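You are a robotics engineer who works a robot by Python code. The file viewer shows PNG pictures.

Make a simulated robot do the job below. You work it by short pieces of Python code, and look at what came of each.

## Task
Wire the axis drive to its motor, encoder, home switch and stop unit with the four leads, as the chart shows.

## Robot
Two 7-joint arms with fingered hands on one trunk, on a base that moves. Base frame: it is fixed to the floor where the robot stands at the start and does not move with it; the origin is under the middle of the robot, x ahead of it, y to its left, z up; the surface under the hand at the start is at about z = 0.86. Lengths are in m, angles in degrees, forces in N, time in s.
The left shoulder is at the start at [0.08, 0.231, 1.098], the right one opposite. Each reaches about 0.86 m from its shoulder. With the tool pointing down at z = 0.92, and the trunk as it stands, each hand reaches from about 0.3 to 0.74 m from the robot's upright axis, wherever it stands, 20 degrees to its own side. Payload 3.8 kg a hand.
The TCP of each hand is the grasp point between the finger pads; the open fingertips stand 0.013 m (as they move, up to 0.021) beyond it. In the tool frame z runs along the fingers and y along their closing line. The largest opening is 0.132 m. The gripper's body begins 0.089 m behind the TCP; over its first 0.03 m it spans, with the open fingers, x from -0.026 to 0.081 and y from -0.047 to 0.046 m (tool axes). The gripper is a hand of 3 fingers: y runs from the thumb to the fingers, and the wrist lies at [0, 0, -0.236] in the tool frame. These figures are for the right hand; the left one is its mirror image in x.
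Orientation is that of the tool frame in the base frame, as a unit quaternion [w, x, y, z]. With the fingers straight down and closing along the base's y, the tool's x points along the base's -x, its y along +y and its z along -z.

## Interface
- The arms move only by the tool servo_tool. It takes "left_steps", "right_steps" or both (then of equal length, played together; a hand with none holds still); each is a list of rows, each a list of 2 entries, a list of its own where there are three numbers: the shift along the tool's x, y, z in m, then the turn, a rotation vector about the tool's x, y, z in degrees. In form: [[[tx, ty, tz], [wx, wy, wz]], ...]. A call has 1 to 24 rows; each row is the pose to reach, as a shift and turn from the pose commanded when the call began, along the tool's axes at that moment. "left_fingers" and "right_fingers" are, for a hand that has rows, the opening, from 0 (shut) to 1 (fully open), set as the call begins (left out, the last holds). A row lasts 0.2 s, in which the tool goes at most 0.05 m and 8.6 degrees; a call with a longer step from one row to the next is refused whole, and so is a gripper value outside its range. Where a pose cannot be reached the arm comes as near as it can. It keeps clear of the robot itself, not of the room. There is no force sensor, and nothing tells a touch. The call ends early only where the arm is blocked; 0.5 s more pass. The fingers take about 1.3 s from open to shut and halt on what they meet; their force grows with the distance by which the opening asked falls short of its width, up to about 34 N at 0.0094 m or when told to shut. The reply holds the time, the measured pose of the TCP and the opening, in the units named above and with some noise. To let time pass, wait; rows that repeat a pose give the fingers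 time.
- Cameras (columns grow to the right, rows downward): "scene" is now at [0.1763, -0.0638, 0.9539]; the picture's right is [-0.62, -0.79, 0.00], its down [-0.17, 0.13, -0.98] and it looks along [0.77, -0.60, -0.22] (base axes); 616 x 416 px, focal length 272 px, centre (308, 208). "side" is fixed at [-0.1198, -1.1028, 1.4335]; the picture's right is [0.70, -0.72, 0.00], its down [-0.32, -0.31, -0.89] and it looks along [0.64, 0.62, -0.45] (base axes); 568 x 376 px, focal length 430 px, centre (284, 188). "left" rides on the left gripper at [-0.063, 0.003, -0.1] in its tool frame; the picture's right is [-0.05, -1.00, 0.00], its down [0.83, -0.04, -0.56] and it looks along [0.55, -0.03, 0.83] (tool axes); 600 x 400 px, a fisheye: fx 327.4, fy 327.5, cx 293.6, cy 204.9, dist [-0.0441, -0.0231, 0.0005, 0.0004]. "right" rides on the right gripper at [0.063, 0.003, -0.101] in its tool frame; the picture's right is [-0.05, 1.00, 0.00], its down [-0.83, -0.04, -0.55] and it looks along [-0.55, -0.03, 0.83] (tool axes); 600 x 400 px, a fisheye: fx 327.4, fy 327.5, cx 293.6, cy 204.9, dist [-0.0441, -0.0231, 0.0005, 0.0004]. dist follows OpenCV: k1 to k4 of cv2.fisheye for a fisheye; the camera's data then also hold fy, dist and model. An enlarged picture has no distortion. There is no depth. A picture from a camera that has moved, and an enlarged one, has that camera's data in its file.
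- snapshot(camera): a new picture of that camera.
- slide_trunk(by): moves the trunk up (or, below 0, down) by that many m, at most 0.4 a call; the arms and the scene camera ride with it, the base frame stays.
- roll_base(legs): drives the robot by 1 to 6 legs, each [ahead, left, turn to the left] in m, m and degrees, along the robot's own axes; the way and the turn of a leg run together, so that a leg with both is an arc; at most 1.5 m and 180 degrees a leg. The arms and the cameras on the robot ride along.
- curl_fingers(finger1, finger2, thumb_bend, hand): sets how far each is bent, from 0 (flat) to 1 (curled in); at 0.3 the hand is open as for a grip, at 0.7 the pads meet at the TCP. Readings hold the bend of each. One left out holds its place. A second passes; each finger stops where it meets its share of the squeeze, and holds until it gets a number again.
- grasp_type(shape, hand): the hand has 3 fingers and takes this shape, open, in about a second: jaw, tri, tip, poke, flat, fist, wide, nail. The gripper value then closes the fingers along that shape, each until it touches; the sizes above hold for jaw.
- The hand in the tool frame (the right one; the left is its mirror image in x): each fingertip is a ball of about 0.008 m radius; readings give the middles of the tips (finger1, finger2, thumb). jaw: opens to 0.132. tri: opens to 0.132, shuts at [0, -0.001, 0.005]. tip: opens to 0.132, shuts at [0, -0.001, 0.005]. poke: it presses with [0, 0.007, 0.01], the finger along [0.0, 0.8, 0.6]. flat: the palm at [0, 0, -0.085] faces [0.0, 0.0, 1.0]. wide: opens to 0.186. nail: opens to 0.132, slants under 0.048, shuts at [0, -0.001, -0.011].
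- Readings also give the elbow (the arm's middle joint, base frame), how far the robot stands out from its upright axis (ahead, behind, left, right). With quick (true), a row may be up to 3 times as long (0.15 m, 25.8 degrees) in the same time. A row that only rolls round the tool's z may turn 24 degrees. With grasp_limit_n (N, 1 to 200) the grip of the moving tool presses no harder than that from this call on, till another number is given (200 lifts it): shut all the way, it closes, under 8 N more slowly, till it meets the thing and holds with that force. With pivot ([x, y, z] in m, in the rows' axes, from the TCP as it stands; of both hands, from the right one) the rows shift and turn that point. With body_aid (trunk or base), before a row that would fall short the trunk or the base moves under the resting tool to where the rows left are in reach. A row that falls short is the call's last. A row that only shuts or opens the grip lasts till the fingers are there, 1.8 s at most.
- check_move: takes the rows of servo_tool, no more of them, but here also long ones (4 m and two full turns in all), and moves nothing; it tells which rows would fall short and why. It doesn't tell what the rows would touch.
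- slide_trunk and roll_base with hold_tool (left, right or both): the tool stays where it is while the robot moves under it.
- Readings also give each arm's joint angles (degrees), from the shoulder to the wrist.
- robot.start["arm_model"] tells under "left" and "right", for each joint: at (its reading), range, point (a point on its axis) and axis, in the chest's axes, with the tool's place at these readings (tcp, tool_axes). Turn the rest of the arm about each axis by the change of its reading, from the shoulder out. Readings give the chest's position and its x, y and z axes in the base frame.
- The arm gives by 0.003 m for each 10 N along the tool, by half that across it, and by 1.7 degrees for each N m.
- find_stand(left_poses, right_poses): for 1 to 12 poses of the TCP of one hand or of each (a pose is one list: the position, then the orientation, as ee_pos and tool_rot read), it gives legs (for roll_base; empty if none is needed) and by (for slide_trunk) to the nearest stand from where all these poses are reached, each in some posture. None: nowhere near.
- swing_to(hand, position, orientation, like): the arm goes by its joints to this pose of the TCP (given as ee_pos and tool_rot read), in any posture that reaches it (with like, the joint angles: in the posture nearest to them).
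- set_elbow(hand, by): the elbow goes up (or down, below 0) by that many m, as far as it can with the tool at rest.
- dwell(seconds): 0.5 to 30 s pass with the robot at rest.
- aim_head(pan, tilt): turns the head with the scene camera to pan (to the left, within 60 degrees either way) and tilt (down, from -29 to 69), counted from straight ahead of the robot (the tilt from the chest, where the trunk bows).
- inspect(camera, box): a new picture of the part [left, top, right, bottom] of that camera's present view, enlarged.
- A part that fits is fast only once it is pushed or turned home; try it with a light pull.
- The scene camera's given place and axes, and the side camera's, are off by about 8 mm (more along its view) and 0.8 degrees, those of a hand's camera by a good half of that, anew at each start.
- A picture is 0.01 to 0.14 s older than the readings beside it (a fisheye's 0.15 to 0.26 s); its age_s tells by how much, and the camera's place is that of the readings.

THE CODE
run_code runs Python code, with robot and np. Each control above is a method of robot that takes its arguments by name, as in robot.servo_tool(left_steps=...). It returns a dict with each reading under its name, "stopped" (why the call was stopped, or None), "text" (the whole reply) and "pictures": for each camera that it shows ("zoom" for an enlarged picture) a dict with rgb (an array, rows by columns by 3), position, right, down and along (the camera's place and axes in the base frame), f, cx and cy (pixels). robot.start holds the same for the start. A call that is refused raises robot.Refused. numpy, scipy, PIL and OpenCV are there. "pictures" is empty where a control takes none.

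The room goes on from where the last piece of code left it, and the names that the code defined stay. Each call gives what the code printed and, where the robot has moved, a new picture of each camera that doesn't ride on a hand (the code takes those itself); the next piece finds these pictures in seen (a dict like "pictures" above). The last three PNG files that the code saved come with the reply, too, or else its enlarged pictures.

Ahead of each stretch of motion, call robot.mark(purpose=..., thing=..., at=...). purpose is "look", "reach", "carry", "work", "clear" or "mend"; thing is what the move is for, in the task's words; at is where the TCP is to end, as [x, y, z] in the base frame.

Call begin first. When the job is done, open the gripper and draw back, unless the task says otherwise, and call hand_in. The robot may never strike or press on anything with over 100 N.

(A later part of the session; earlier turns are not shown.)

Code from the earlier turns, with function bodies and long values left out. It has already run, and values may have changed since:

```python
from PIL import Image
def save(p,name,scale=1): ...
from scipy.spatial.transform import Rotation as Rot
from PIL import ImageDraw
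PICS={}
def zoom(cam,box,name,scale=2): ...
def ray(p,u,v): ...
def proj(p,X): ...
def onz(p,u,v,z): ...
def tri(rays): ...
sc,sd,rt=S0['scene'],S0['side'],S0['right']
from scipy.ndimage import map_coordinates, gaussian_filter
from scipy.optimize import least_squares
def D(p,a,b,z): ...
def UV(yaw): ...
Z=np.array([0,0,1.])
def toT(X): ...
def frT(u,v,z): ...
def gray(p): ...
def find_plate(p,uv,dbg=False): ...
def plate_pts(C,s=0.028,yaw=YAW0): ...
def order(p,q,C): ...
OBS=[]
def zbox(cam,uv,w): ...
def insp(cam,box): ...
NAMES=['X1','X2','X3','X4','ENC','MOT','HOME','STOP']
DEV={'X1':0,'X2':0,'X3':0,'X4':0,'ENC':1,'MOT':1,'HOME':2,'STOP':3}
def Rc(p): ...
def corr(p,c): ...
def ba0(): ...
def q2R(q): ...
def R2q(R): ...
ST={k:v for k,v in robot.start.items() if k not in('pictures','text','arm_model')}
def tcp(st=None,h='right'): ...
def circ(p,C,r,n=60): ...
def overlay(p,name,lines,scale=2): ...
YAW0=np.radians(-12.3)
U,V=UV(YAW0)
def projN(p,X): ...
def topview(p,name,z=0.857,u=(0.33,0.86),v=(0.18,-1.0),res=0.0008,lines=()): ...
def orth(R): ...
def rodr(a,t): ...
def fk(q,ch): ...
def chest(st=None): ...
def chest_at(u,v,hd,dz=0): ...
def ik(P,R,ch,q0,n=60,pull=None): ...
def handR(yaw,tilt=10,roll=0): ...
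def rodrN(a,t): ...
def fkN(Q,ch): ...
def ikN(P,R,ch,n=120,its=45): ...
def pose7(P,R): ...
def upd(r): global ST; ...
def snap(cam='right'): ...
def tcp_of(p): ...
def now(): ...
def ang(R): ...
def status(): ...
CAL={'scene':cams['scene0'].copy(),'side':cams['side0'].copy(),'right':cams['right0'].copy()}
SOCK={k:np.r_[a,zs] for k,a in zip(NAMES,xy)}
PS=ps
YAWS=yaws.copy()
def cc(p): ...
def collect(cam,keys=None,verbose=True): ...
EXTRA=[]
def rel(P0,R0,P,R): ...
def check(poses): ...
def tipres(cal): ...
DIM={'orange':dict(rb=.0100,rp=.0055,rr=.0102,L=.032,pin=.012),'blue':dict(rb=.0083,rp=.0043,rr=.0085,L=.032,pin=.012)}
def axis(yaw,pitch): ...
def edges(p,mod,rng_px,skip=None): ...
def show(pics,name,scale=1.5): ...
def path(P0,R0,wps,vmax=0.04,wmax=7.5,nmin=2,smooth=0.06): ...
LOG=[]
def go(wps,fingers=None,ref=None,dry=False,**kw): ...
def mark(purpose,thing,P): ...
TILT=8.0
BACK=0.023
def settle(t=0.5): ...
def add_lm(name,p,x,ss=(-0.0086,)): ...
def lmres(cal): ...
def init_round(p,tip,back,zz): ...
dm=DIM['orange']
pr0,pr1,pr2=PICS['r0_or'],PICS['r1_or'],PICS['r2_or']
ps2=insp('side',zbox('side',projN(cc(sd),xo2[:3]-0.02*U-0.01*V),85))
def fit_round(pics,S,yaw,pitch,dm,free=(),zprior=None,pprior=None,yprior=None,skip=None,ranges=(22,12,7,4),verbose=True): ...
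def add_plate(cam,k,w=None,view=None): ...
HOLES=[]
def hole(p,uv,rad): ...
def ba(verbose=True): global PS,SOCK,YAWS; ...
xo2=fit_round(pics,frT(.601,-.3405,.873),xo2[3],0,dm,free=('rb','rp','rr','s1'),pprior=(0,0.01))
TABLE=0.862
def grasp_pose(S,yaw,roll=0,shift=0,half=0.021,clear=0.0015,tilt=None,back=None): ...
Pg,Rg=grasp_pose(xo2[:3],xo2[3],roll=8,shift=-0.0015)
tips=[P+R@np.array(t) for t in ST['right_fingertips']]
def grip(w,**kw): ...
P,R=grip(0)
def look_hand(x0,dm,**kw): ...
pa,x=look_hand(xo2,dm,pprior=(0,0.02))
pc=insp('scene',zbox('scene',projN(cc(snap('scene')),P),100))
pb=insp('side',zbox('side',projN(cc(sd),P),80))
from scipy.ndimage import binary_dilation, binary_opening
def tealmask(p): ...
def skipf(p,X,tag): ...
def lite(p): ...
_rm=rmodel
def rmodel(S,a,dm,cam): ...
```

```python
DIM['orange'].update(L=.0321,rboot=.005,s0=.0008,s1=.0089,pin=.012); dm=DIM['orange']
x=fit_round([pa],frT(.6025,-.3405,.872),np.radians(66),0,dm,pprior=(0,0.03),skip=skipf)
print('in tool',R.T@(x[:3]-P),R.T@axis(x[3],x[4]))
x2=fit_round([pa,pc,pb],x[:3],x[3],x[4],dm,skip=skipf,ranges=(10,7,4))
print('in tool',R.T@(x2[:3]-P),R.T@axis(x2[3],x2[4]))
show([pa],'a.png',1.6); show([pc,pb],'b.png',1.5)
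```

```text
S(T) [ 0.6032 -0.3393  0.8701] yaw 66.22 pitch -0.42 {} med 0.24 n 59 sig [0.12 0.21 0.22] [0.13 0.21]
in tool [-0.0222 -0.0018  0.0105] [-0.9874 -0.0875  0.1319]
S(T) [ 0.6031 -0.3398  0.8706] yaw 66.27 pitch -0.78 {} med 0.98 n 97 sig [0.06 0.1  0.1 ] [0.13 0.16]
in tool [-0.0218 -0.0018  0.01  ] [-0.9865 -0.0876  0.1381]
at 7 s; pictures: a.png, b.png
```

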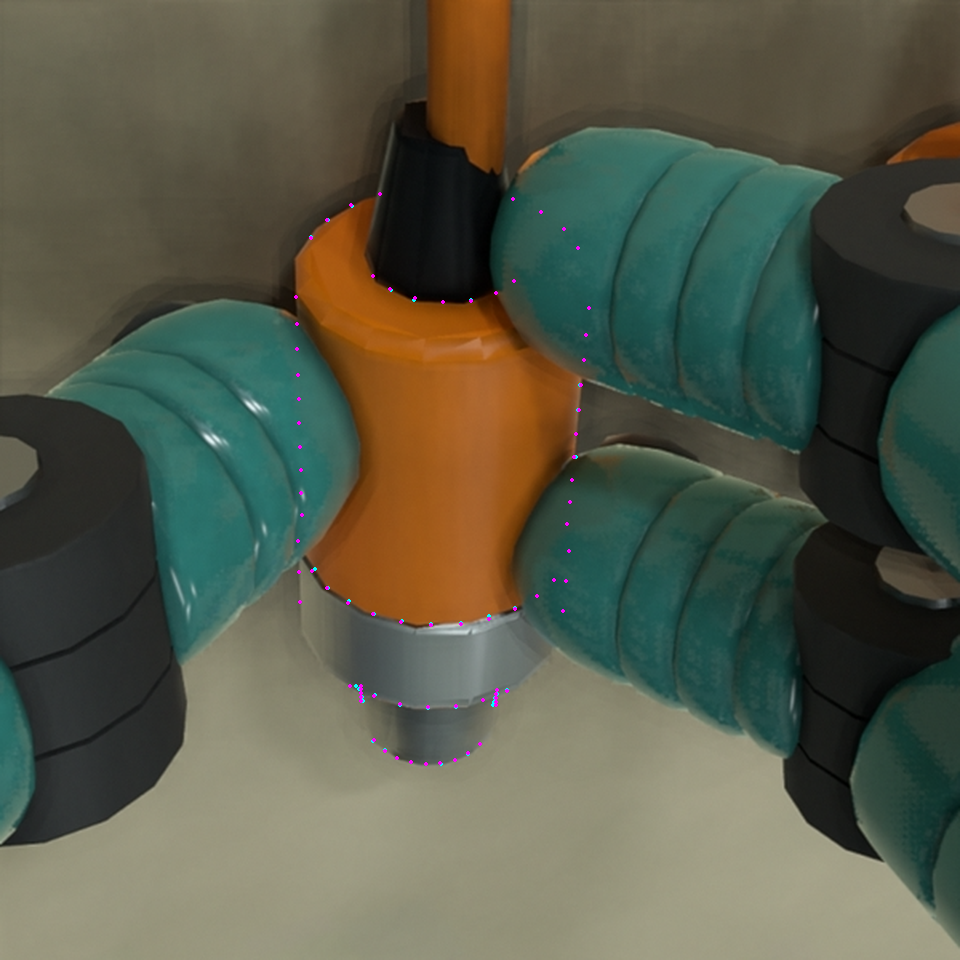

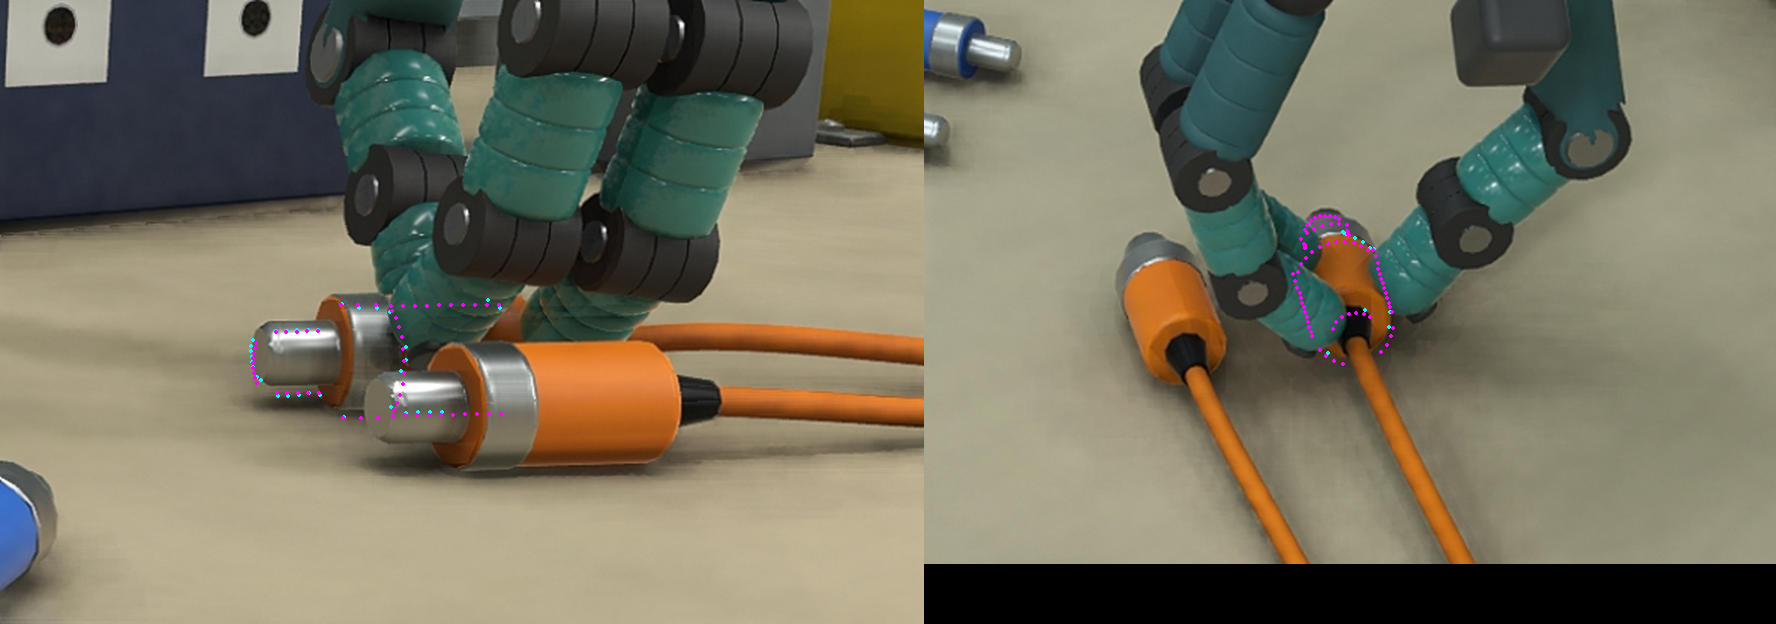

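```python
NRM=UV(np.radians(-12.33))[0]
def align(a,b):
    c=np.cross(a,b); n=np.linalg.norm(c); return np.eye(3) if n<1e-9 else rodr(c/n,np.arctan2(n,a@b))
def dock(C,gap,St,at,R0=None,roll=0):
    """TCP pose that puts the plug's shoulder `gap` in front of C, square to the face"""
    R0=handR(0,TILT,roll) if R0 is None else R0; R=align(R0@at,NRM)@R0
    return C-gap*NRM-R@St,R
St=R.T@(x[:3]-P); at=R.T@axis(x[3],x[4])
Pd,Rd=dock(SOCK['MOT'],0.022,St,at,roll=4); print(toT(Pd),ang(Rd))
wps=[(frT(.603,-.345,.912),handR(70,8,8)),(frT(.675,-.25,.935),handR(55,8,6)),(frT(.70,-.09,.935),handR(28,8,4)),(Pd-0.018*NRM+0.003*Z-0.01*V,Rd),(Pd,Rd)]
go(wps,dry=True,smooth=0.045)
mark('carry','orange lead to MOTOR',Pd)
go(wps,smooth=0.045)
P,R=settle()
pa=insp('right',[195,130,395,330]); PICS['m1']=pa
save(snap(),'b.png',2); save(pa,'a.png',1.6)
```

```text
[0.7228 0.0051 0.9193] [5.0044 7.9621 4.0017]
13 every row is in reach
right fingertips at the last pose, as now bent (base frame): [[0.698, -0.136, 0.915], [0.721, -0.14, 0.918], [0.706, -0.163, 0.916]]
t 10.0 tcp(T) [0.723  0.0031 0.9195] yaw/tilt/roll [5.34 7.75 3.95] w 0.0127 q [102.8, 49.1, -50.4, 83.1, -101.7, 100.8, 150.6] elbow [ 0.5547 -0.2639  1.0649]
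  off target (mm, T) [ 0.2  -1.93  0.24] deg [-0.03  0.22  0.35] tips [[0.0117, 0.0123, 0.0041], [-0.0115, 0.012, 0.0036], [-0.0001, -0.0124, 0.0029]]
t 10.5 tcp(T) [0.7233 0.0033 0.9194] yaw/tilt/roll [5.38 7.81 3.98] w 0.0127 q [102.7, 49.1, -50.4, 83.1, -101.8, 100.7, 150.5] elbow [ 0.558  -0.2629  1.066 ]
  tips [[0.0117, 0.0123, 0.0041], [-0.0115, 0.012, 0.0036], [-0.0001, -0.0124, 0.0029]] [0.68, 0.68, 0.66]
at 11 s; pictures: scene, side, b.png, a.png
```

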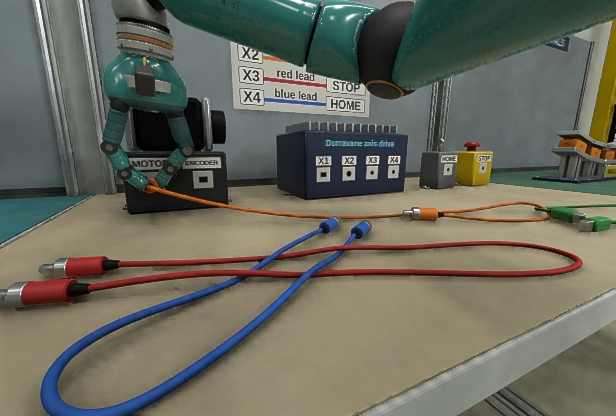

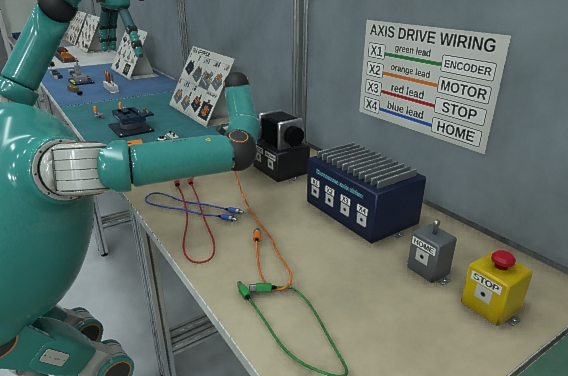

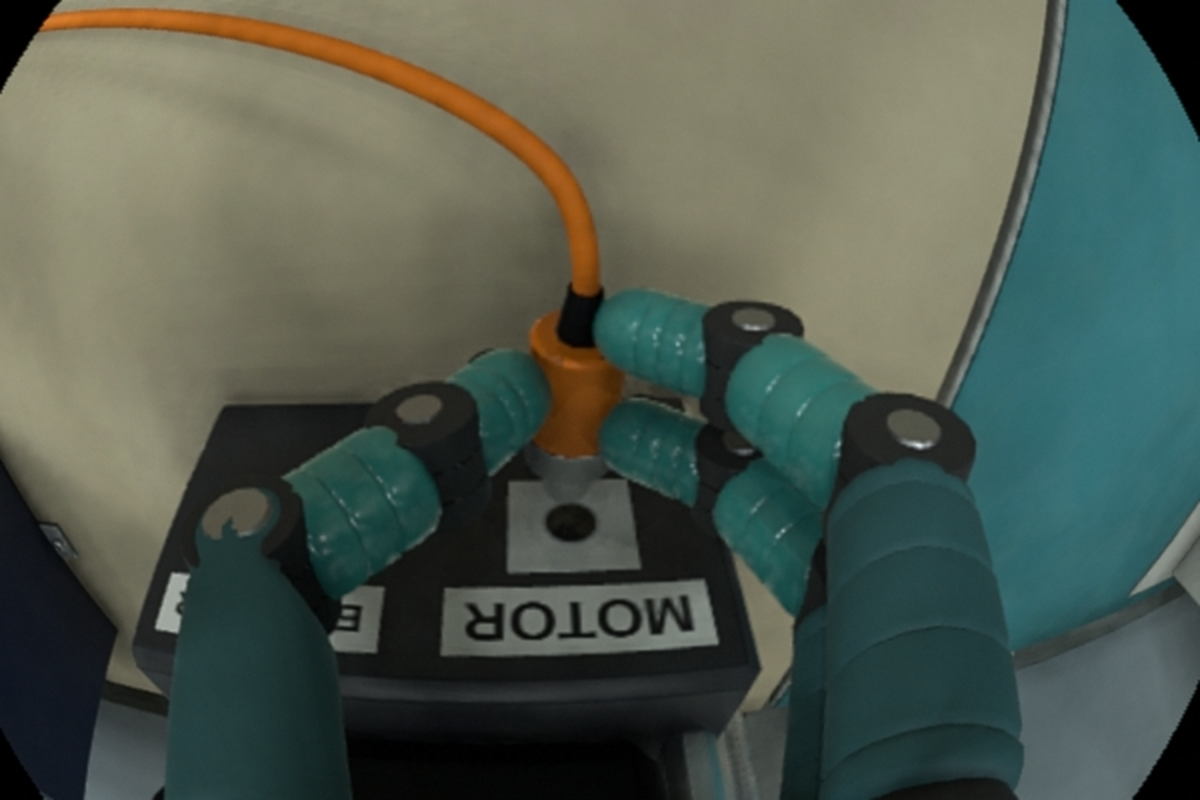

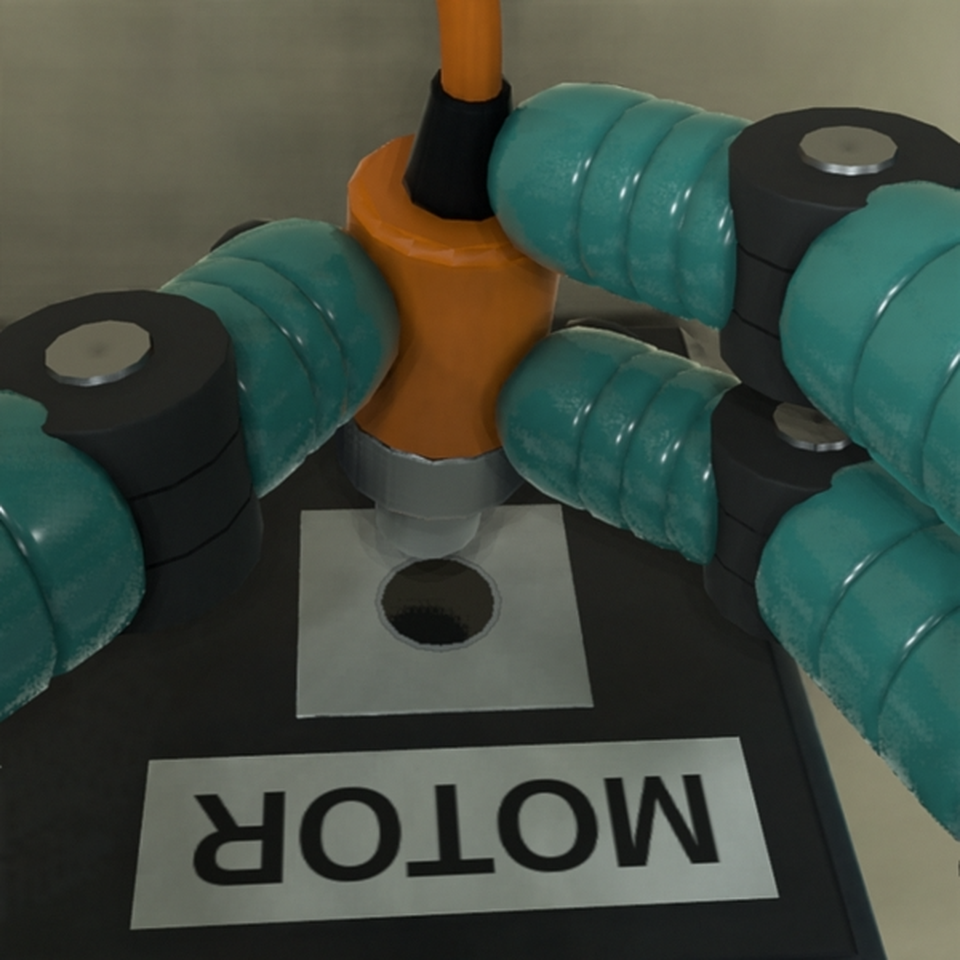

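```python
def pmodel(C,yaw,s=None):
    s=s or PS; u,v=UV(yaw); out=[]
    for w,t in((v,Z),(-v,Z),(Z,v),(-Z,v)):
        for f in np.linspace(-.42,.42,12): out.append((C+w*s/2+t*s*f,t,w,'plate'))
    return out
def fit_plate(p,C,yaw=None,ranges=(14,7,4),fixdepth=False,skip=None,verbose=True):
    yaw0=np.radians(-12.33) if yaw is None else yaw; x=np.r_[C,yaw0]; pc=p['_c']=lite(cc(p)); ray_=(C-pc['position'])/np.linalg.norm(C-pc['position'])
    g=gaussian_filter(p['rgb'].astype(float),(1,1,0)); H,W=g.shape[:2]
    for rg in ranges:
        m=pmodel(x[:3],x[3]); E=[]
        for i,e,n in edges(p,m,rg,skip or skipf):
            a,b=e-4*n,e+4*n
            if min(*a,*b)<0 or max(a[0],b[0])>=W or max(a[1],b[1])>=H: continue
            ci,co=g[int(a[1]),int(a[0])],g[int(b[1]),int(b[0])]
            if ci.min()>co.min()+20 and np.ptp(ci)<0.3*ci.max(): E.append((i,e,n))
        def res(x):
            m=pmodel(x[:3],x[3]); uv=projN(pc,np.array([m[i][0] for i,_,_ in E]))-0.5
            return np.r_[((uv-np.array([e[1] for e in E]))*np.array([e[2] for e in E])).sum(1),(x[3]-yaw0)/0.005,(x[:3]-C)@ray_/(1e-4 if fixdepth else 0.01)]
        s=least_squares(res,x,x_scale=[1e-4]*3+[1e-2],loss='cauchy',f_scale=max(1,rg/5)); x=s.x
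    p['_pm']=projN(pc,np.array([a[0] for a in pmodel(x[:3],x[3])]))-.5; p['_pe']=np.array([e[1] for e in E])
    if verbose: print(' plate',p['cam'],toT(x[:3]),'vs map (mm)',np.round(toT(x[:3]-C)*1000,2),'yaw %.2f'%np.degrees(x[3]),'med %.2f n %d'%(np.median(np.abs(s.fun)),len(E)))
    return x
def show(pics,name,scale=1.5):
    ims=[]
    for p in pics:
        im=Image.fromarray(p['rgb']); im=im.resize((int(im.width*scale),int(im.height*scale)),Image.LANCZOS); d=ImageDraw.Draw(im)
        for key,c in(('_e','cyan'),('_m','magenta'),('_pe','cyan'),('_pm','yellow')):
            for a in p.get(key,[]): x,y=(a+0.5)*scale-0.5; d.ellipse([x-1.2,y-1.2,x+1.2,y+1.2],fill=c)
        ims.append(im)
    o=Image.new('RGB',(sum(i.width for i in ims),max(i.height for i in ims))); x=0
    for i in ims: o.paste(i,(x,0)); x+=i.width
    o.save(name)
def held(P,R,St,at):
    a=toT(R@at); return np.r_[P+R@St,np.arctan2(a[1],a[0]),np.arcsin(a[2])]
pa=insp('right',[215,140,365,290])
xp=fit_plate(pa,SOCK['MOT']); x0=held(P,R,St,at); print(toT(x0[:3]),np.degrees(x0[3:]))
x=fit_round([pa],x0[:3],x0[3],x0[4],dm,skip=skipf,ranges=(12,7,4)); print('in tool',R.T@(x[:3]-P),R.T@axis(x[3],x[4]))
tip=x[:3]+0.012*axis(x[3],x[4]); print('tip - socket (mm,T)',toT(tip-xp[:3])*1000)
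pc=insp('scene',zbox('scene',projN(cc(snap('scene')),x[:3]),70)); pc['_c']=lite(cc(pc)); pc['_m']=projN(pc['_c'],np.array([m[0] for m in rmodel(x[:3],axis(x[3],x[4]),dm,pc['position'])])); pc['_pm']=projN(pc['_c'],np.array([m[0] for m in pmodel(xp[:3],xp[3])]))
show([pa],'a.png',1.6); show([pc],'b.png',2)
```

```text
plate right [0.774  0.0059 0.9077] vs map (mm) [ 5.82  0.09 -4.11] yaw -12.36 med 0.12 n 30
[0.7467 0.0042 0.9119] [ 0.3517 -0.152 ]
S(T) [0.7471 0.0036 0.9103] yaw -2.10 pitch -1.99 {} med 0.75 n 45 sig [0.23 0.06 0.23] [0.15 0.23]
in tool [-0.0224 -0.0026  0.0121] [-0.9782 -0.1321  0.16  ]
tip - socket (mm,T) [-14.9265  -2.79     2.1699]
at 11 s; pictures: a.png, b.png
```

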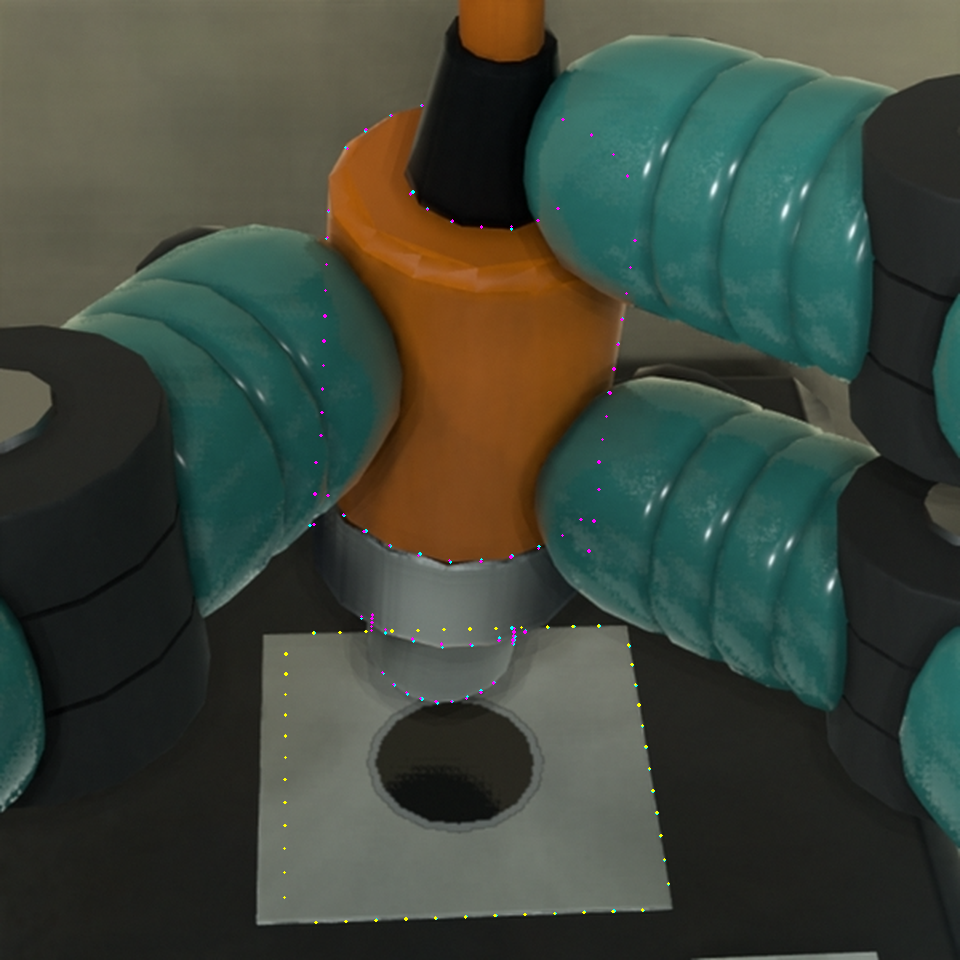

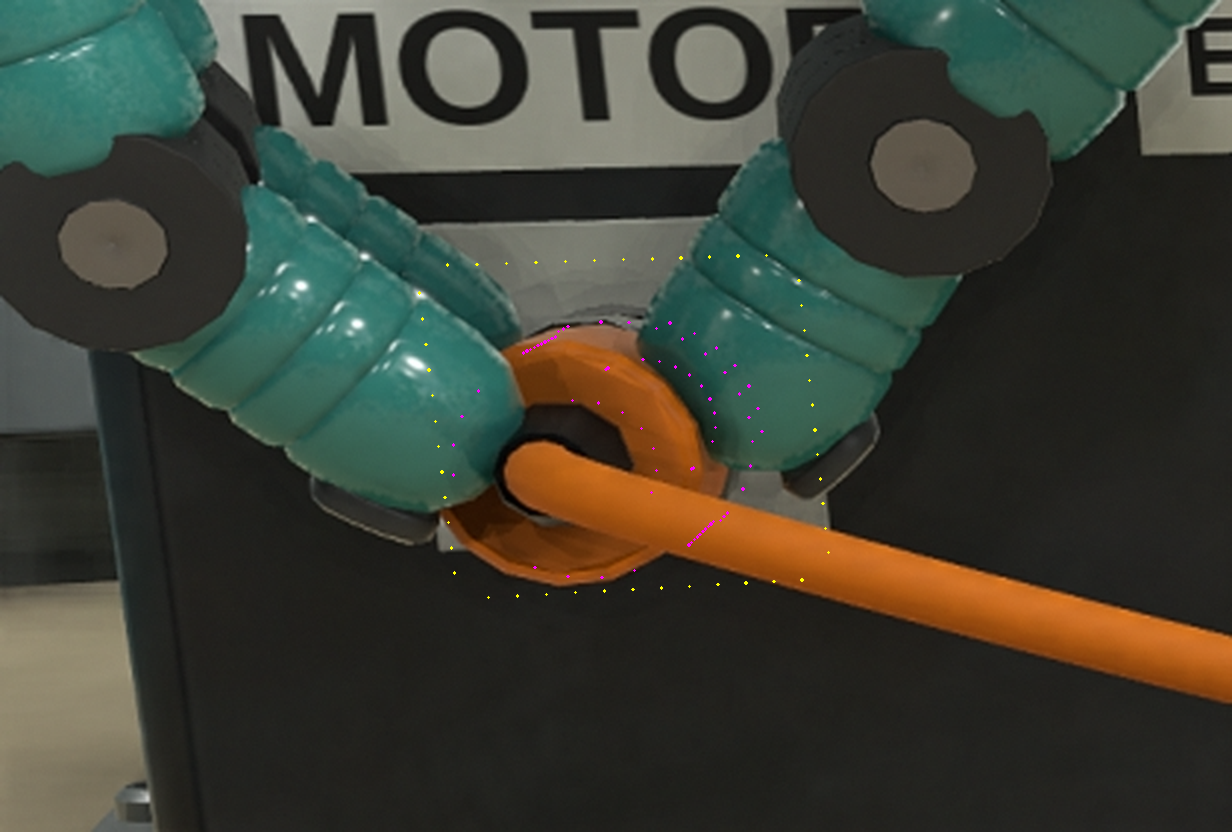

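```python
xp=fit_plate(pa,SOCK['MOT'],ranges=(28,14,7,4))
tip=x[:3]+0.012*axis(x[3],x[4]); print('tip - socket (mm,T)',toT(tip-xp[:3])*1000)
xs=fit_plate(pc,SOCK['MOT'],ranges=(14,7,4),fixdepth=True)
# ring centre / rear face centre in the scene view
for nm,uv,s_ in(('rear face',((447+700)/4,(343+585)/4),-0.0315),('boot foot',((505+634)/4,(404+525)/4),-0.032),('boot end',(546/2,474/2),-0.043)):
    X=x[:3]+s_*axis(x[3],x[4]); o,d=ray(cc(pc),*uv); Y=o+d*((X-o)@U)/(d@U); print(nm,'scene - socket',toT(Y-xs[:3])*1000,'hand - socket',toT(X-xp[:3])*1000)
show([pa],'a.png',1.6); show([pc],'b.png',2)
```

```text
plate right [0.7658 0.0043 0.9134] vs map (mm) [-2.4  -1.56  1.62] yaw -12.38 med 0.17 n 36
tip - socket (mm,T) [-6.7058 -1.1348 -3.5614]
 plate scene [0.7682 0.0052 0.9116] vs map (mm) [ 0.03 -0.6  -0.19] yaw -12.33 med 0.08 n 11
rear face scene - socket [-52.578    0.1633  -0.1973] hand - socket [-50.1504   0.456   -2.0483]
boot foot scene - socket [-53.0773   0.3923  -0.1622] hand - socket [-50.6497   0.4743  -2.031 ]
boot end scene - socket [-64.0633   1.0437   0.5127] hand - socket [-61.6357   0.8766  -1.6483]
at 11 s; pictures: a.png, b.png
```

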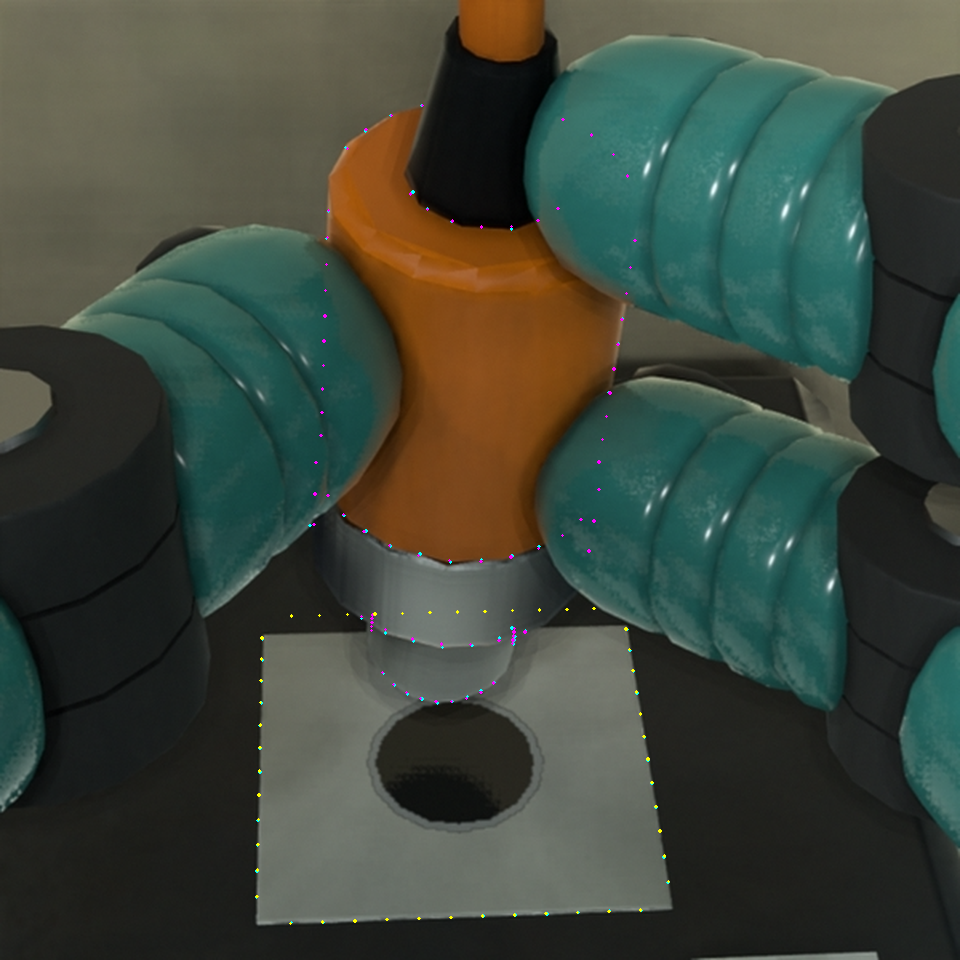

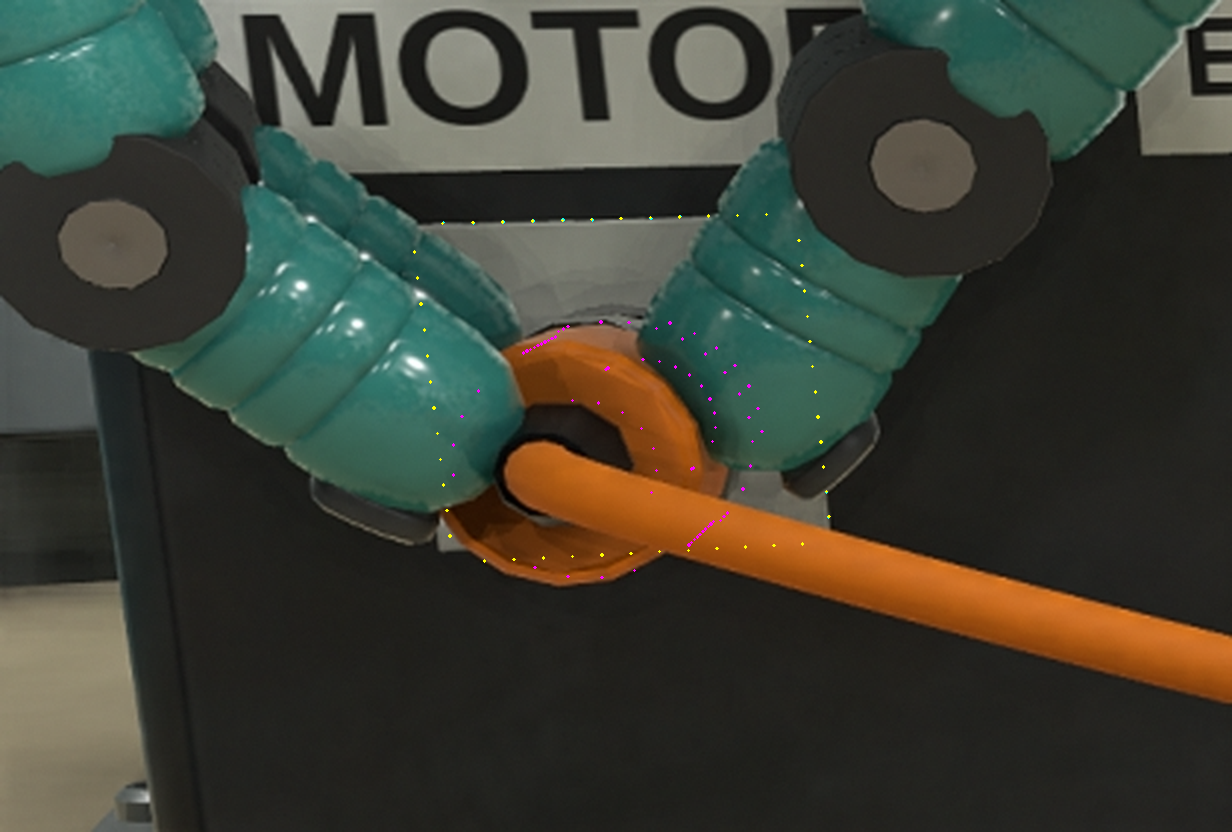

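```python
PH=0.028
def plate_pts(C,s=None,yaw=None,h=None):
    s=s or PS; h=h or PH; u,v=UV(YAW0 if yaw is None else yaw); return np.array([C+a*s/2*v+b*h/2*Z for a,b in((1,1),(-1,1),(-1,-1),(1,-1))])
def pmodel(C,yaw,s=None):
    u,v=UV(yaw); out=[]
    for w,t,a,b in((v,Z,PS,PH),(-v,Z,PS,PH),(Z,v,PH,PS),(-Z,v,PH,PS)):
        for f in np.linspace(-.46,.46,16): out.append((C+w*a/2+t*b*f,t,w,'plate'))
    return out
def ba(verbose=True):
    global SOCK,PS,PH,YAWS
    views=sorted({o['view'] for o in OBS if o['cam']!='side'}); cn=['scene','side','right']
    def unpack(x):
        return {g:x[6*i:6*i+6] for i,g in enumerate(cn)},x[18:34].reshape(8,2),x[34],x[35:37],x[37:41],{v:x[41+6*i:47+6*i] for i,v in enumerate(views)}
    pre=[(orth(Rc(o['p'])),np.array(o['p']['position'])) for o in OBS]; memo={}
    def res(x):
        cal,xy,z,s,yaws,vw=unpack(x); r=[]; cache={}
        for o,(R,t) in zip(OBS,pre):
            i=NAMES.index(o['k']); key=o['view']
            if key not in cache:
                c=cal[o['cam']]+vw.get(key,0); cache[key]=(c[:3],Rot.from_rotvec(c[3:]).as_matrix())
            dt,dR=cache[key]; p=o['p']; P=(plate_pts(np.r_[xy[i],z],s[0],yaws[DEV[o['k']]],s[1])-t-R@dt)@(R@dR)
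            uv=np.c_[p['cx']+p['f']*P[:,0]/P[:,2],p['cy']+p['f']*P[:,1]/P[:,2]]
            e=uv+-0.5-o['q']; m=e.mean(0); r+=list((e-m).ravel()/0.7)+list(m/0.5)
        for g,sg in(('scene',1),('side',1),('right',.9)):
            r+=list(cal[g][:3]/(np.array([.005,.005,.008])*sg))+list(cal[g][3:]/(np.radians(.7)*sg))
        for v in views: r+=list(vw[v][:3]/3e-4)+list(vw[v][3:]/np.radians(.06))
        n=UV(yaws[0])[0][:2]; r+=[(xy[i]-xy[0])@n/1e-4 for i in(1,2,3)]
        r.append((xy[5]-xy[4])@UV(yaws[1])[0][:2]/1e-4); r+=list((yaws[1:]-yaws[0])/np.radians(.3))
        for p,k,uv in HOLES: r+=list((proj(corr(p,cal[p['cam']]),np.r_[xy[NAMES.index(k)],z])-uv)/2.5)
        key=x[:18].tobytes()
        if key not in memo: memo[key]=[a for f in EXTRA for a in f(cal)]
        return np.array(r+memo[key])
    x0=np.r_[CAL['scene'],CAL['side'],CAL['right'],np.array([SOCK[k][:2] for k in NAMES]).ravel(),SOCK['X1'][2],PS,PH,YAWS,np.zeros(6*len(views))]
    s=least_squares(res,x0,x_scale=1e-3,loss='soft_l1',f_scale=2,max_nfev=25); sg=unpack(np.sqrt(np.diag(np.linalg.inv(s.jac.T@s.jac))))
    cal,xy_,z,(PS,PH),YAWS,vw=unpack(s.x); CAL.update(cal); SOCK={k:np.r_[a,z] for k,a in zip(NAMES,xy_)}
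    if verbose:
        print('rms %.2f'%np.sqrt(np.mean(s.fun**2)),'plate %.5f x %.5f'%(PS,PH),'yaws',np.degrees(YAWS),'z %.4f +- %.4f'%(z,sg[2]))
        for g in cn: print(' ',g,np.round(cal[g][:3]*1000,2),np.round(np.degrees(cal[g][3:]),2),'+-',np.round(sg[0][g][:3]*1000,2),np.round(np.degrees(sg[0][g][3:]),2))
        print(' ',{k:np.round(toT(v)[:2],4).tolist() for k,v in SOCK.items()})
        print('  view dev mm/deg',np.round(max(np.abs(v[:3]).max() for v in vw.values())*1000,2),np.round(np.degrees(max(np.abs(v[3:]).max() for v in vw.values())),3))
ba()
xp=fit_plate(pa,SOCK['MOT'],ranges=(28,14,7,4))
x=fit_round([pa],x[:3],x[3],x[4],dm,skip=skipf,ranges=(12,7,4)); print('in tool',R.T@(x[:3]-P),R.T@axis(x[3],x[4]))
tip=x[:3]+0.012*axis(x[3],x[4]); print('tip - socket (mm,T)',toT(tip-xp[:3])*1000)
xs=fit_plate(pc,SOCK['MOT'],ranges=(14,7,4),fixdepth=True)
for nm,uv,s_ in(('rear face',((447+700)/4,(343+585)/4),-0.0315),('boot foot',((505+634)/4,(404+525)/4),-0.032),('boot end',(546/2,474/2),-0.043)):
    X=x[:3]+s_*axis(x[3],x[4]); o,d=ray(cc(pc),*uv); Y=o+d*((X-xp[:3]+xs[:3]-o)@U)/(d@U); print(nm,'scene - socket',toT(Y-xs[:3])*1000,'hand - socket',toT(X-xp[:3])*1000)
show([pa],'a.png',1.6)
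```

```text
rms 0.41 plate 0.03000 x 0.02800 yaws [-12.2654 -12.211  -12.233  -12.3013] z 0.9129 +- 0.0007
  scene [ 3.89 -7.98  7.52] [ 0.39 -0.42 -0.26] +- [0.83 1.31 0.96] [0.15 0.11 0.07]
  side [ 4.51 -1.31  9.8 ] [0.26 0.3  0.14] +- [2.12 1.8  2.14] [0.09 0.11 0.12]
  right [ 1.76 -0.7   0.91] [ 0.24  0.08 -0.16] +- [0.31 0.33 0.46] [0.07 0.07 0.08]
  {'X1': [0.768, -0.2906], 'X2': [0.7681, -0.3505], 'X3': [0.7681, -0.4103], 'X4': [0.7681, -0.4701], 'ENC': [0.7681, -0.0671], 'MOT': [0.768, 0.0048], 'HOME': [0.7682, -0.6494], 'STOP': [0.7683, -0.7888]}
  view dev mm/deg 1.04 0.085
 plate right [0.7691 0.0043 0.9117] vs map (mm) [ 1.1  -0.5  -1.17] yaw -12.31 med 0.10 n 57
S(T) [0.7466 0.0032 0.9107] yaw -2.60 pitch -2.00 {} med 0.85 n 48 sig [0.23 0.07 0.22] [0.17 0.24]
in tool [-0.0219 -0.0029  0.0116] [-0.9771 -0.1407  0.1594]
tip - socket (mm,T) [-10.4882  -1.726   -1.466 ]
 plate scene [0.768  0.0046 0.9131] vs map (mm) [ 0.04 -0.24  0.18] yaw -12.34 med 0.11 n 16
rear face scene - socket [-53.9169  -0.4313  -0.7475] hand - socket [-53.9169   0.2455   0.0539]
boot foot scene - socket [-54.4161  -0.2035  -0.7141] hand - socket [-54.4161   0.2681   0.0714]
boot end scene - socket [-65.3981   0.4448  -0.0759] hand - socket [-65.3981   0.7667   0.4558]
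at 11 s; pictures: a.png
```

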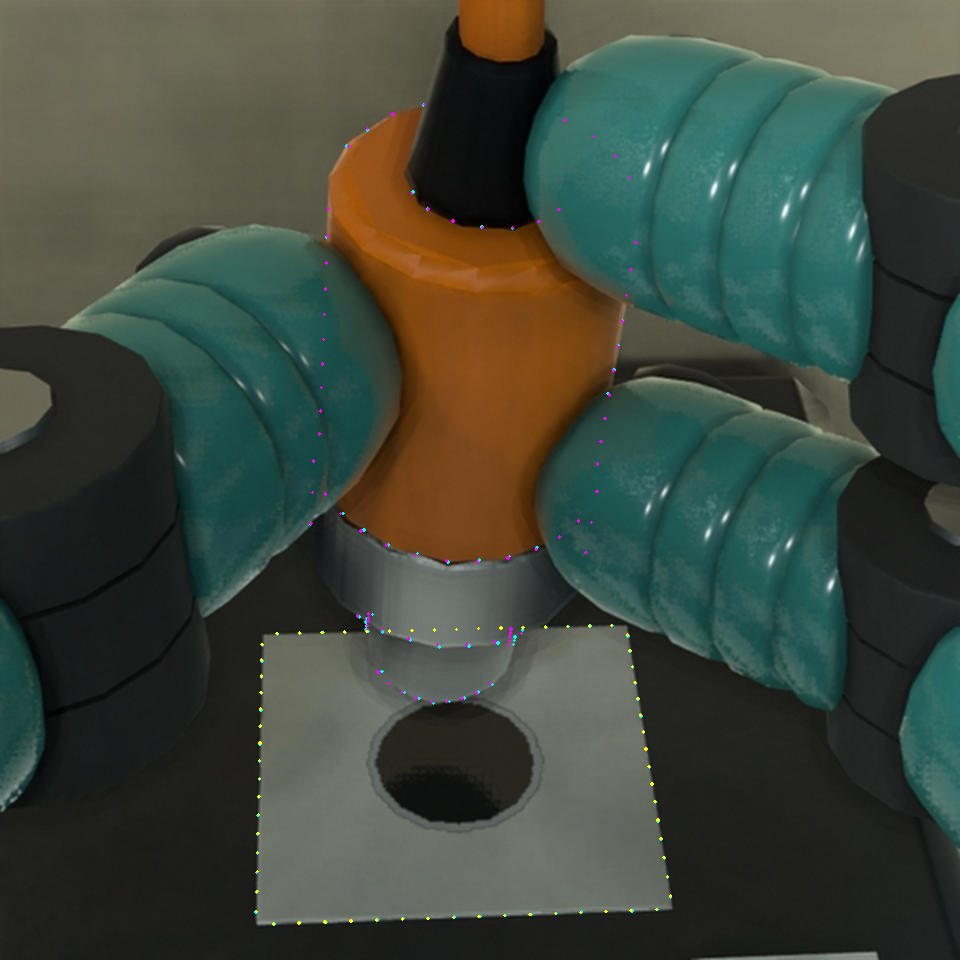

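```python
NRM=UV(np.radians(-12.27))[0]
def approach(x,C,gap_tip,P,R,pin=0.012):
    a=axis(x[3],x[4]); St=R.T@(x[:3]-P); at=R.T@a
    return dock(C,gap_tip+pin,St,at,R0=R)
xa=x.copy(); xa[:3]+=0.0005*U-0.0001*V-0.0005*Z; xa[3]=np.radians(-2.4); xa[4]=np.radians(-2.3)
Pd,Rd=approach(xa,xp[:3],0.002,P,R); St=R.T@(xa[:3]-P); at=R.T@axis(xa[3],xa[4])
mark('carry','orange lead to MOTOR',Pd)
go([(Pd,Rd)],vmax=0.006,nmin=3)
def gauge(k,St,at,dm,name='a.png'):
    P,R=now(); pa=insp('right',[215,135,365,285]); x0=held(P,R,St,at)
    xp=fit_plate(pa,SOCK[k],ranges=(24,12,7,4)); x=fit_round([pa],x0[:3],x0[3],x0[4],dm,skip=lambda p,X,t:skipf(p,X,t) or (X-xp[:3])@NRM>-0.0003,ranges=(12,7,4))
    St2,at2=R.T@(x[:3]-P),R.T@axis(x[3],x[4]); print(' in tool',St2,at2)
    print(' tip - socket (mm,T)',np.round(toT(x[:3]+0.012*axis(x[3],x[4])-xp[:3])*1000,2),'shoulder',np.round(toT(x[:3]-xp[:3])*1000,2))
    show([pa],name,1.6); return P,R,x,xp,St2,at2
settle()
P,R,x,xp,St2,at2=gauge('MOT',St,at,dm)
pc=insp('scene',zbox('scene',projN(cc(snap('scene')),x[:3]),70)); xs=fit_plate(pc,SOCK['MOT'],ranges=(14,7,4),fixdepth=True)
def ring_on(p,S,a,items):
    b=np.cross(a,Z); b/=np.linalg.norm(b); c=np.cross(a,b); t=np.linspace(0,2*np.pi,24,endpoint=False)[:,None]
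    p['_m']=np.concatenate([projN(cc(p),S+s*a+r*(np.cos(t)*b+np.sin(t)*c)) for s,r in items])-.5
ring_on(pc,xs[:3]+((x[:3]-xp[:3])@NRM)*NRM,NRM,[(-.031,dm['rb']),(-.032,.005)]); show([pc],'b.png',2)
```

```text
t 11.5 tcp(T) [0.7308 0.005  0.9198] yaw/tilt/roll [ 7.72 10.37  3.7 ] w 0.0127 q [102.7, 49.6, -50.7, 83.8, -103.5, 99.1, 148.2] elbow [ 0.5512 -0.2678  1.0654]
  off target (mm, T) [-0.07  1.41 -0.11] deg [-0.04 -0.27 -0.25] tips [[0.0117, 0.0123, 0.0041], [-0.0115, 0.012, 0.0036], [-0.0001, -0.0124, 0.0029]]
t 12.0 tcp(T) [0.7309 0.0052 0.9199] yaw/tilt/roll [ 7.72 10.37  3.69] w 0.0127 q [102.7, 49.6, -50.7, 83.8, -103.5, 99.1, 148.2] elbow [ 0.5512 -0.2678  1.0654]
  tips [[0.0117, 0.0123, 0.0041], [-0.0115, 0.012, 0.0036], [-0.0001, -0.0124, 0.0029]] [0.68, 0.68, 0.66]
 plate right [0.7688 0.0056 0.9113] vs map (mm) [ 0.81  0.8  -1.57] yaw -12.26 med 0.10 n 39
S(T) [0.7545 0.006  0.9122] yaw -0.20 pitch 0.49 {} med 0.68 n 48 sig [0.24 0.07 0.21] [0.18 0.22]
 in tool [-0.0218 -0.0028  0.0116] [-0.9774 -0.1368  0.1611]
 tip - socket (mm,T) [-2.27  0.37  1.04] shoulder [-14.27   0.41   0.93]
 plate scene [0.768  0.0046 0.9131] vs map (mm) [ 0.04 -0.23  0.22] yaw -12.34 med 0.12 n 16
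at 12 s; pictures: scene, side, a.png, b.png
```

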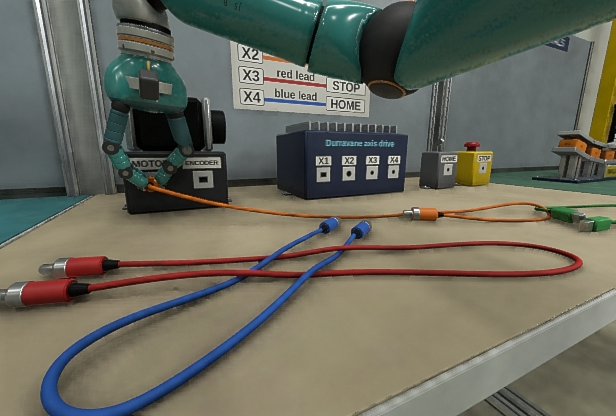

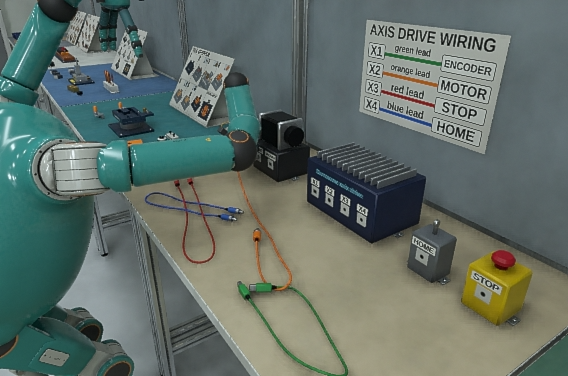

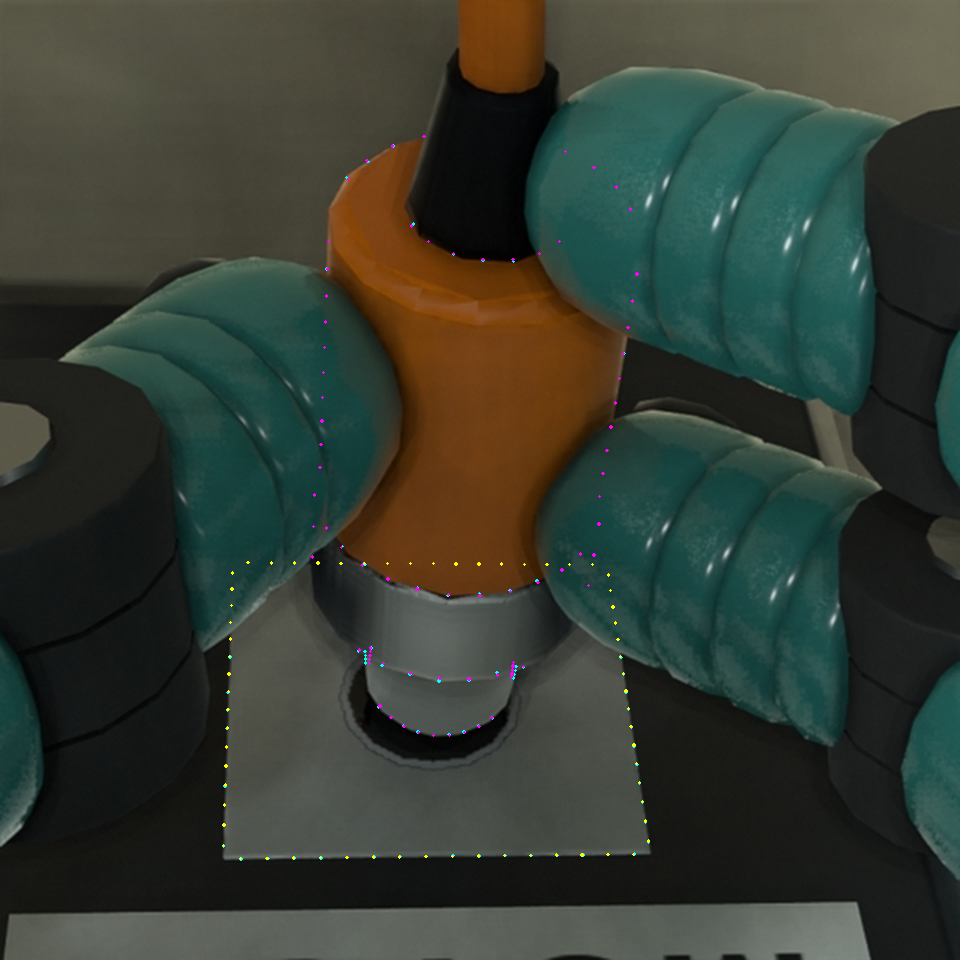

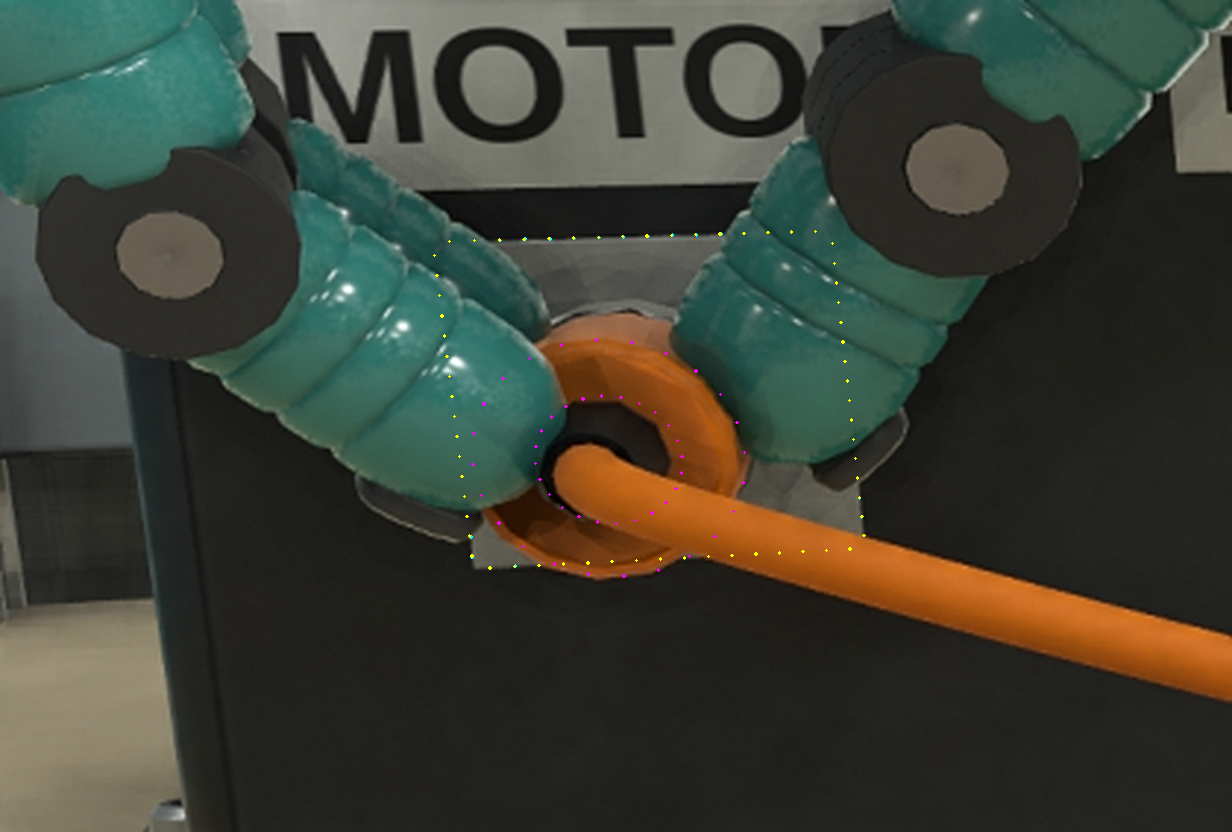

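```python
def rows_lin(R,ds,**kw):
    """ds: shifts in the base frame from the commanded pose"""
    P0,_=now(); r=upd(robot.servo_tool(right_steps=[[[float(a) for a in R.T@d],[0,0,0]] for d in ds],**kw)); LOG.append(r['text']); P,_=status()
    print('  asked (mm,T)',np.round(toT(ds[-1])*1000,2),'went',np.round(toT(P-P0)*1000,2),'tips',ST['right_fingertips']); return r
side=-0.0004*V-0.0003*Z; Ppre=P.copy()
mark('work','orange lead into MOTOR',P+0.0145*NRM)
rows_lin(R,[side+d*NRM for d in(0.002,0.005,0.0085,0.012,0.0145,0.0163)])
settle()
P,R,x,xp,St2,at2=gauge('MOT',St2,at2,dm)
pc=insp('scene',zbox('scene',projN(cc(snap('scene')),x[:3]),70)); show([pc],'b.png',1.5)
```

```text
t 13.4 tcp(T) [0.74   0.0039 0.9209] yaw/tilt/roll [7.97 9.98 3.69] w 0.0128 q [103.4, 48.6, -51.1, 80.0, -103.5, 98.7, 145.4] elbow [ 0.5551 -0.261   1.0681]
  asked (mm,T) [16.3  -0.39 -0.3 ] went [ 9.09 -1.26  1.05] tips [[0.0117, 0.0123, 0.0041], [-0.0124, 0.0111, 0.0042], [-0.0001, -0.0124, 0.0029]]
t 13.9 tcp(T) [0.7402 0.004  0.9208] yaw/tilt/roll [7.97 9.96 3.68] w 0.0129 q [103.4, 48.6, -51.1, 79.9, -103.5, 98.7, 145.4] elbow [ 0.5551 -0.261   1.0681]
  tips [[0.0117, 0.0123, 0.0041], [-0.0124, 0.0111, 0.0042], [-0.0001, -0.0124, 0.0029]] [0.68, 0.69, 0.66]
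 plate right [0.768  0.0044 0.9121] vs map (mm) [ 0.01 -0.41 -0.82] yaw -12.26 med 0.10 n 27
Traceback (most recent call last):
  File "code36", line 10, in <module>
    P,R,x,xp,St2,at2=gauge('MOT',St2,at2,dm)
                     ~~~~~^^^^^^^^^^^^^^^^^^
  File "code35", line 12, in gauge
    xp=fit_plate(pa,SOCK[k],ranges=(24,12,7,4)); x=fit_round([pa],x0[:3],x0[3],x0[4],dm,skip=lambda p,X,t:skipf(p,X,t) or (X-xp[:3])@NRM>-0.0003,ranges=(12,7,4))
                                                   ~~~~~~~~~^^^^^^^^^^^^^^^^^^^^^^^^^^^^^^^^^^^^^^^^^^^^^^^^^^^^^^^^^^^^^^^^^^^^^^^^^^^^^^^^^^^^^^^^^^^^^^^^^^^^^
  File "code25", line 18, in fit_round
    s=least_squares(res,x,x_scale=np.r_[[1e-4]*3,1e-2,1e-2,[1e-4]*len(free)],loss='cauchy',f_scale=max(1,rg/5),max_nfev=30); x=s.x
  File "code25", line 14, in res
    m=model(x,p); uv=projN(pc,np.array([m[i][0] for i,_,_ in E])); r+=list(((uv-np.array([e[1] for e in E]))*np.array([e[2] for e in E])).sum(1))
                                        ~^^^
IndexError: list index out of range
at 14 s; pictures: scene, side, 148_zoom.png
```

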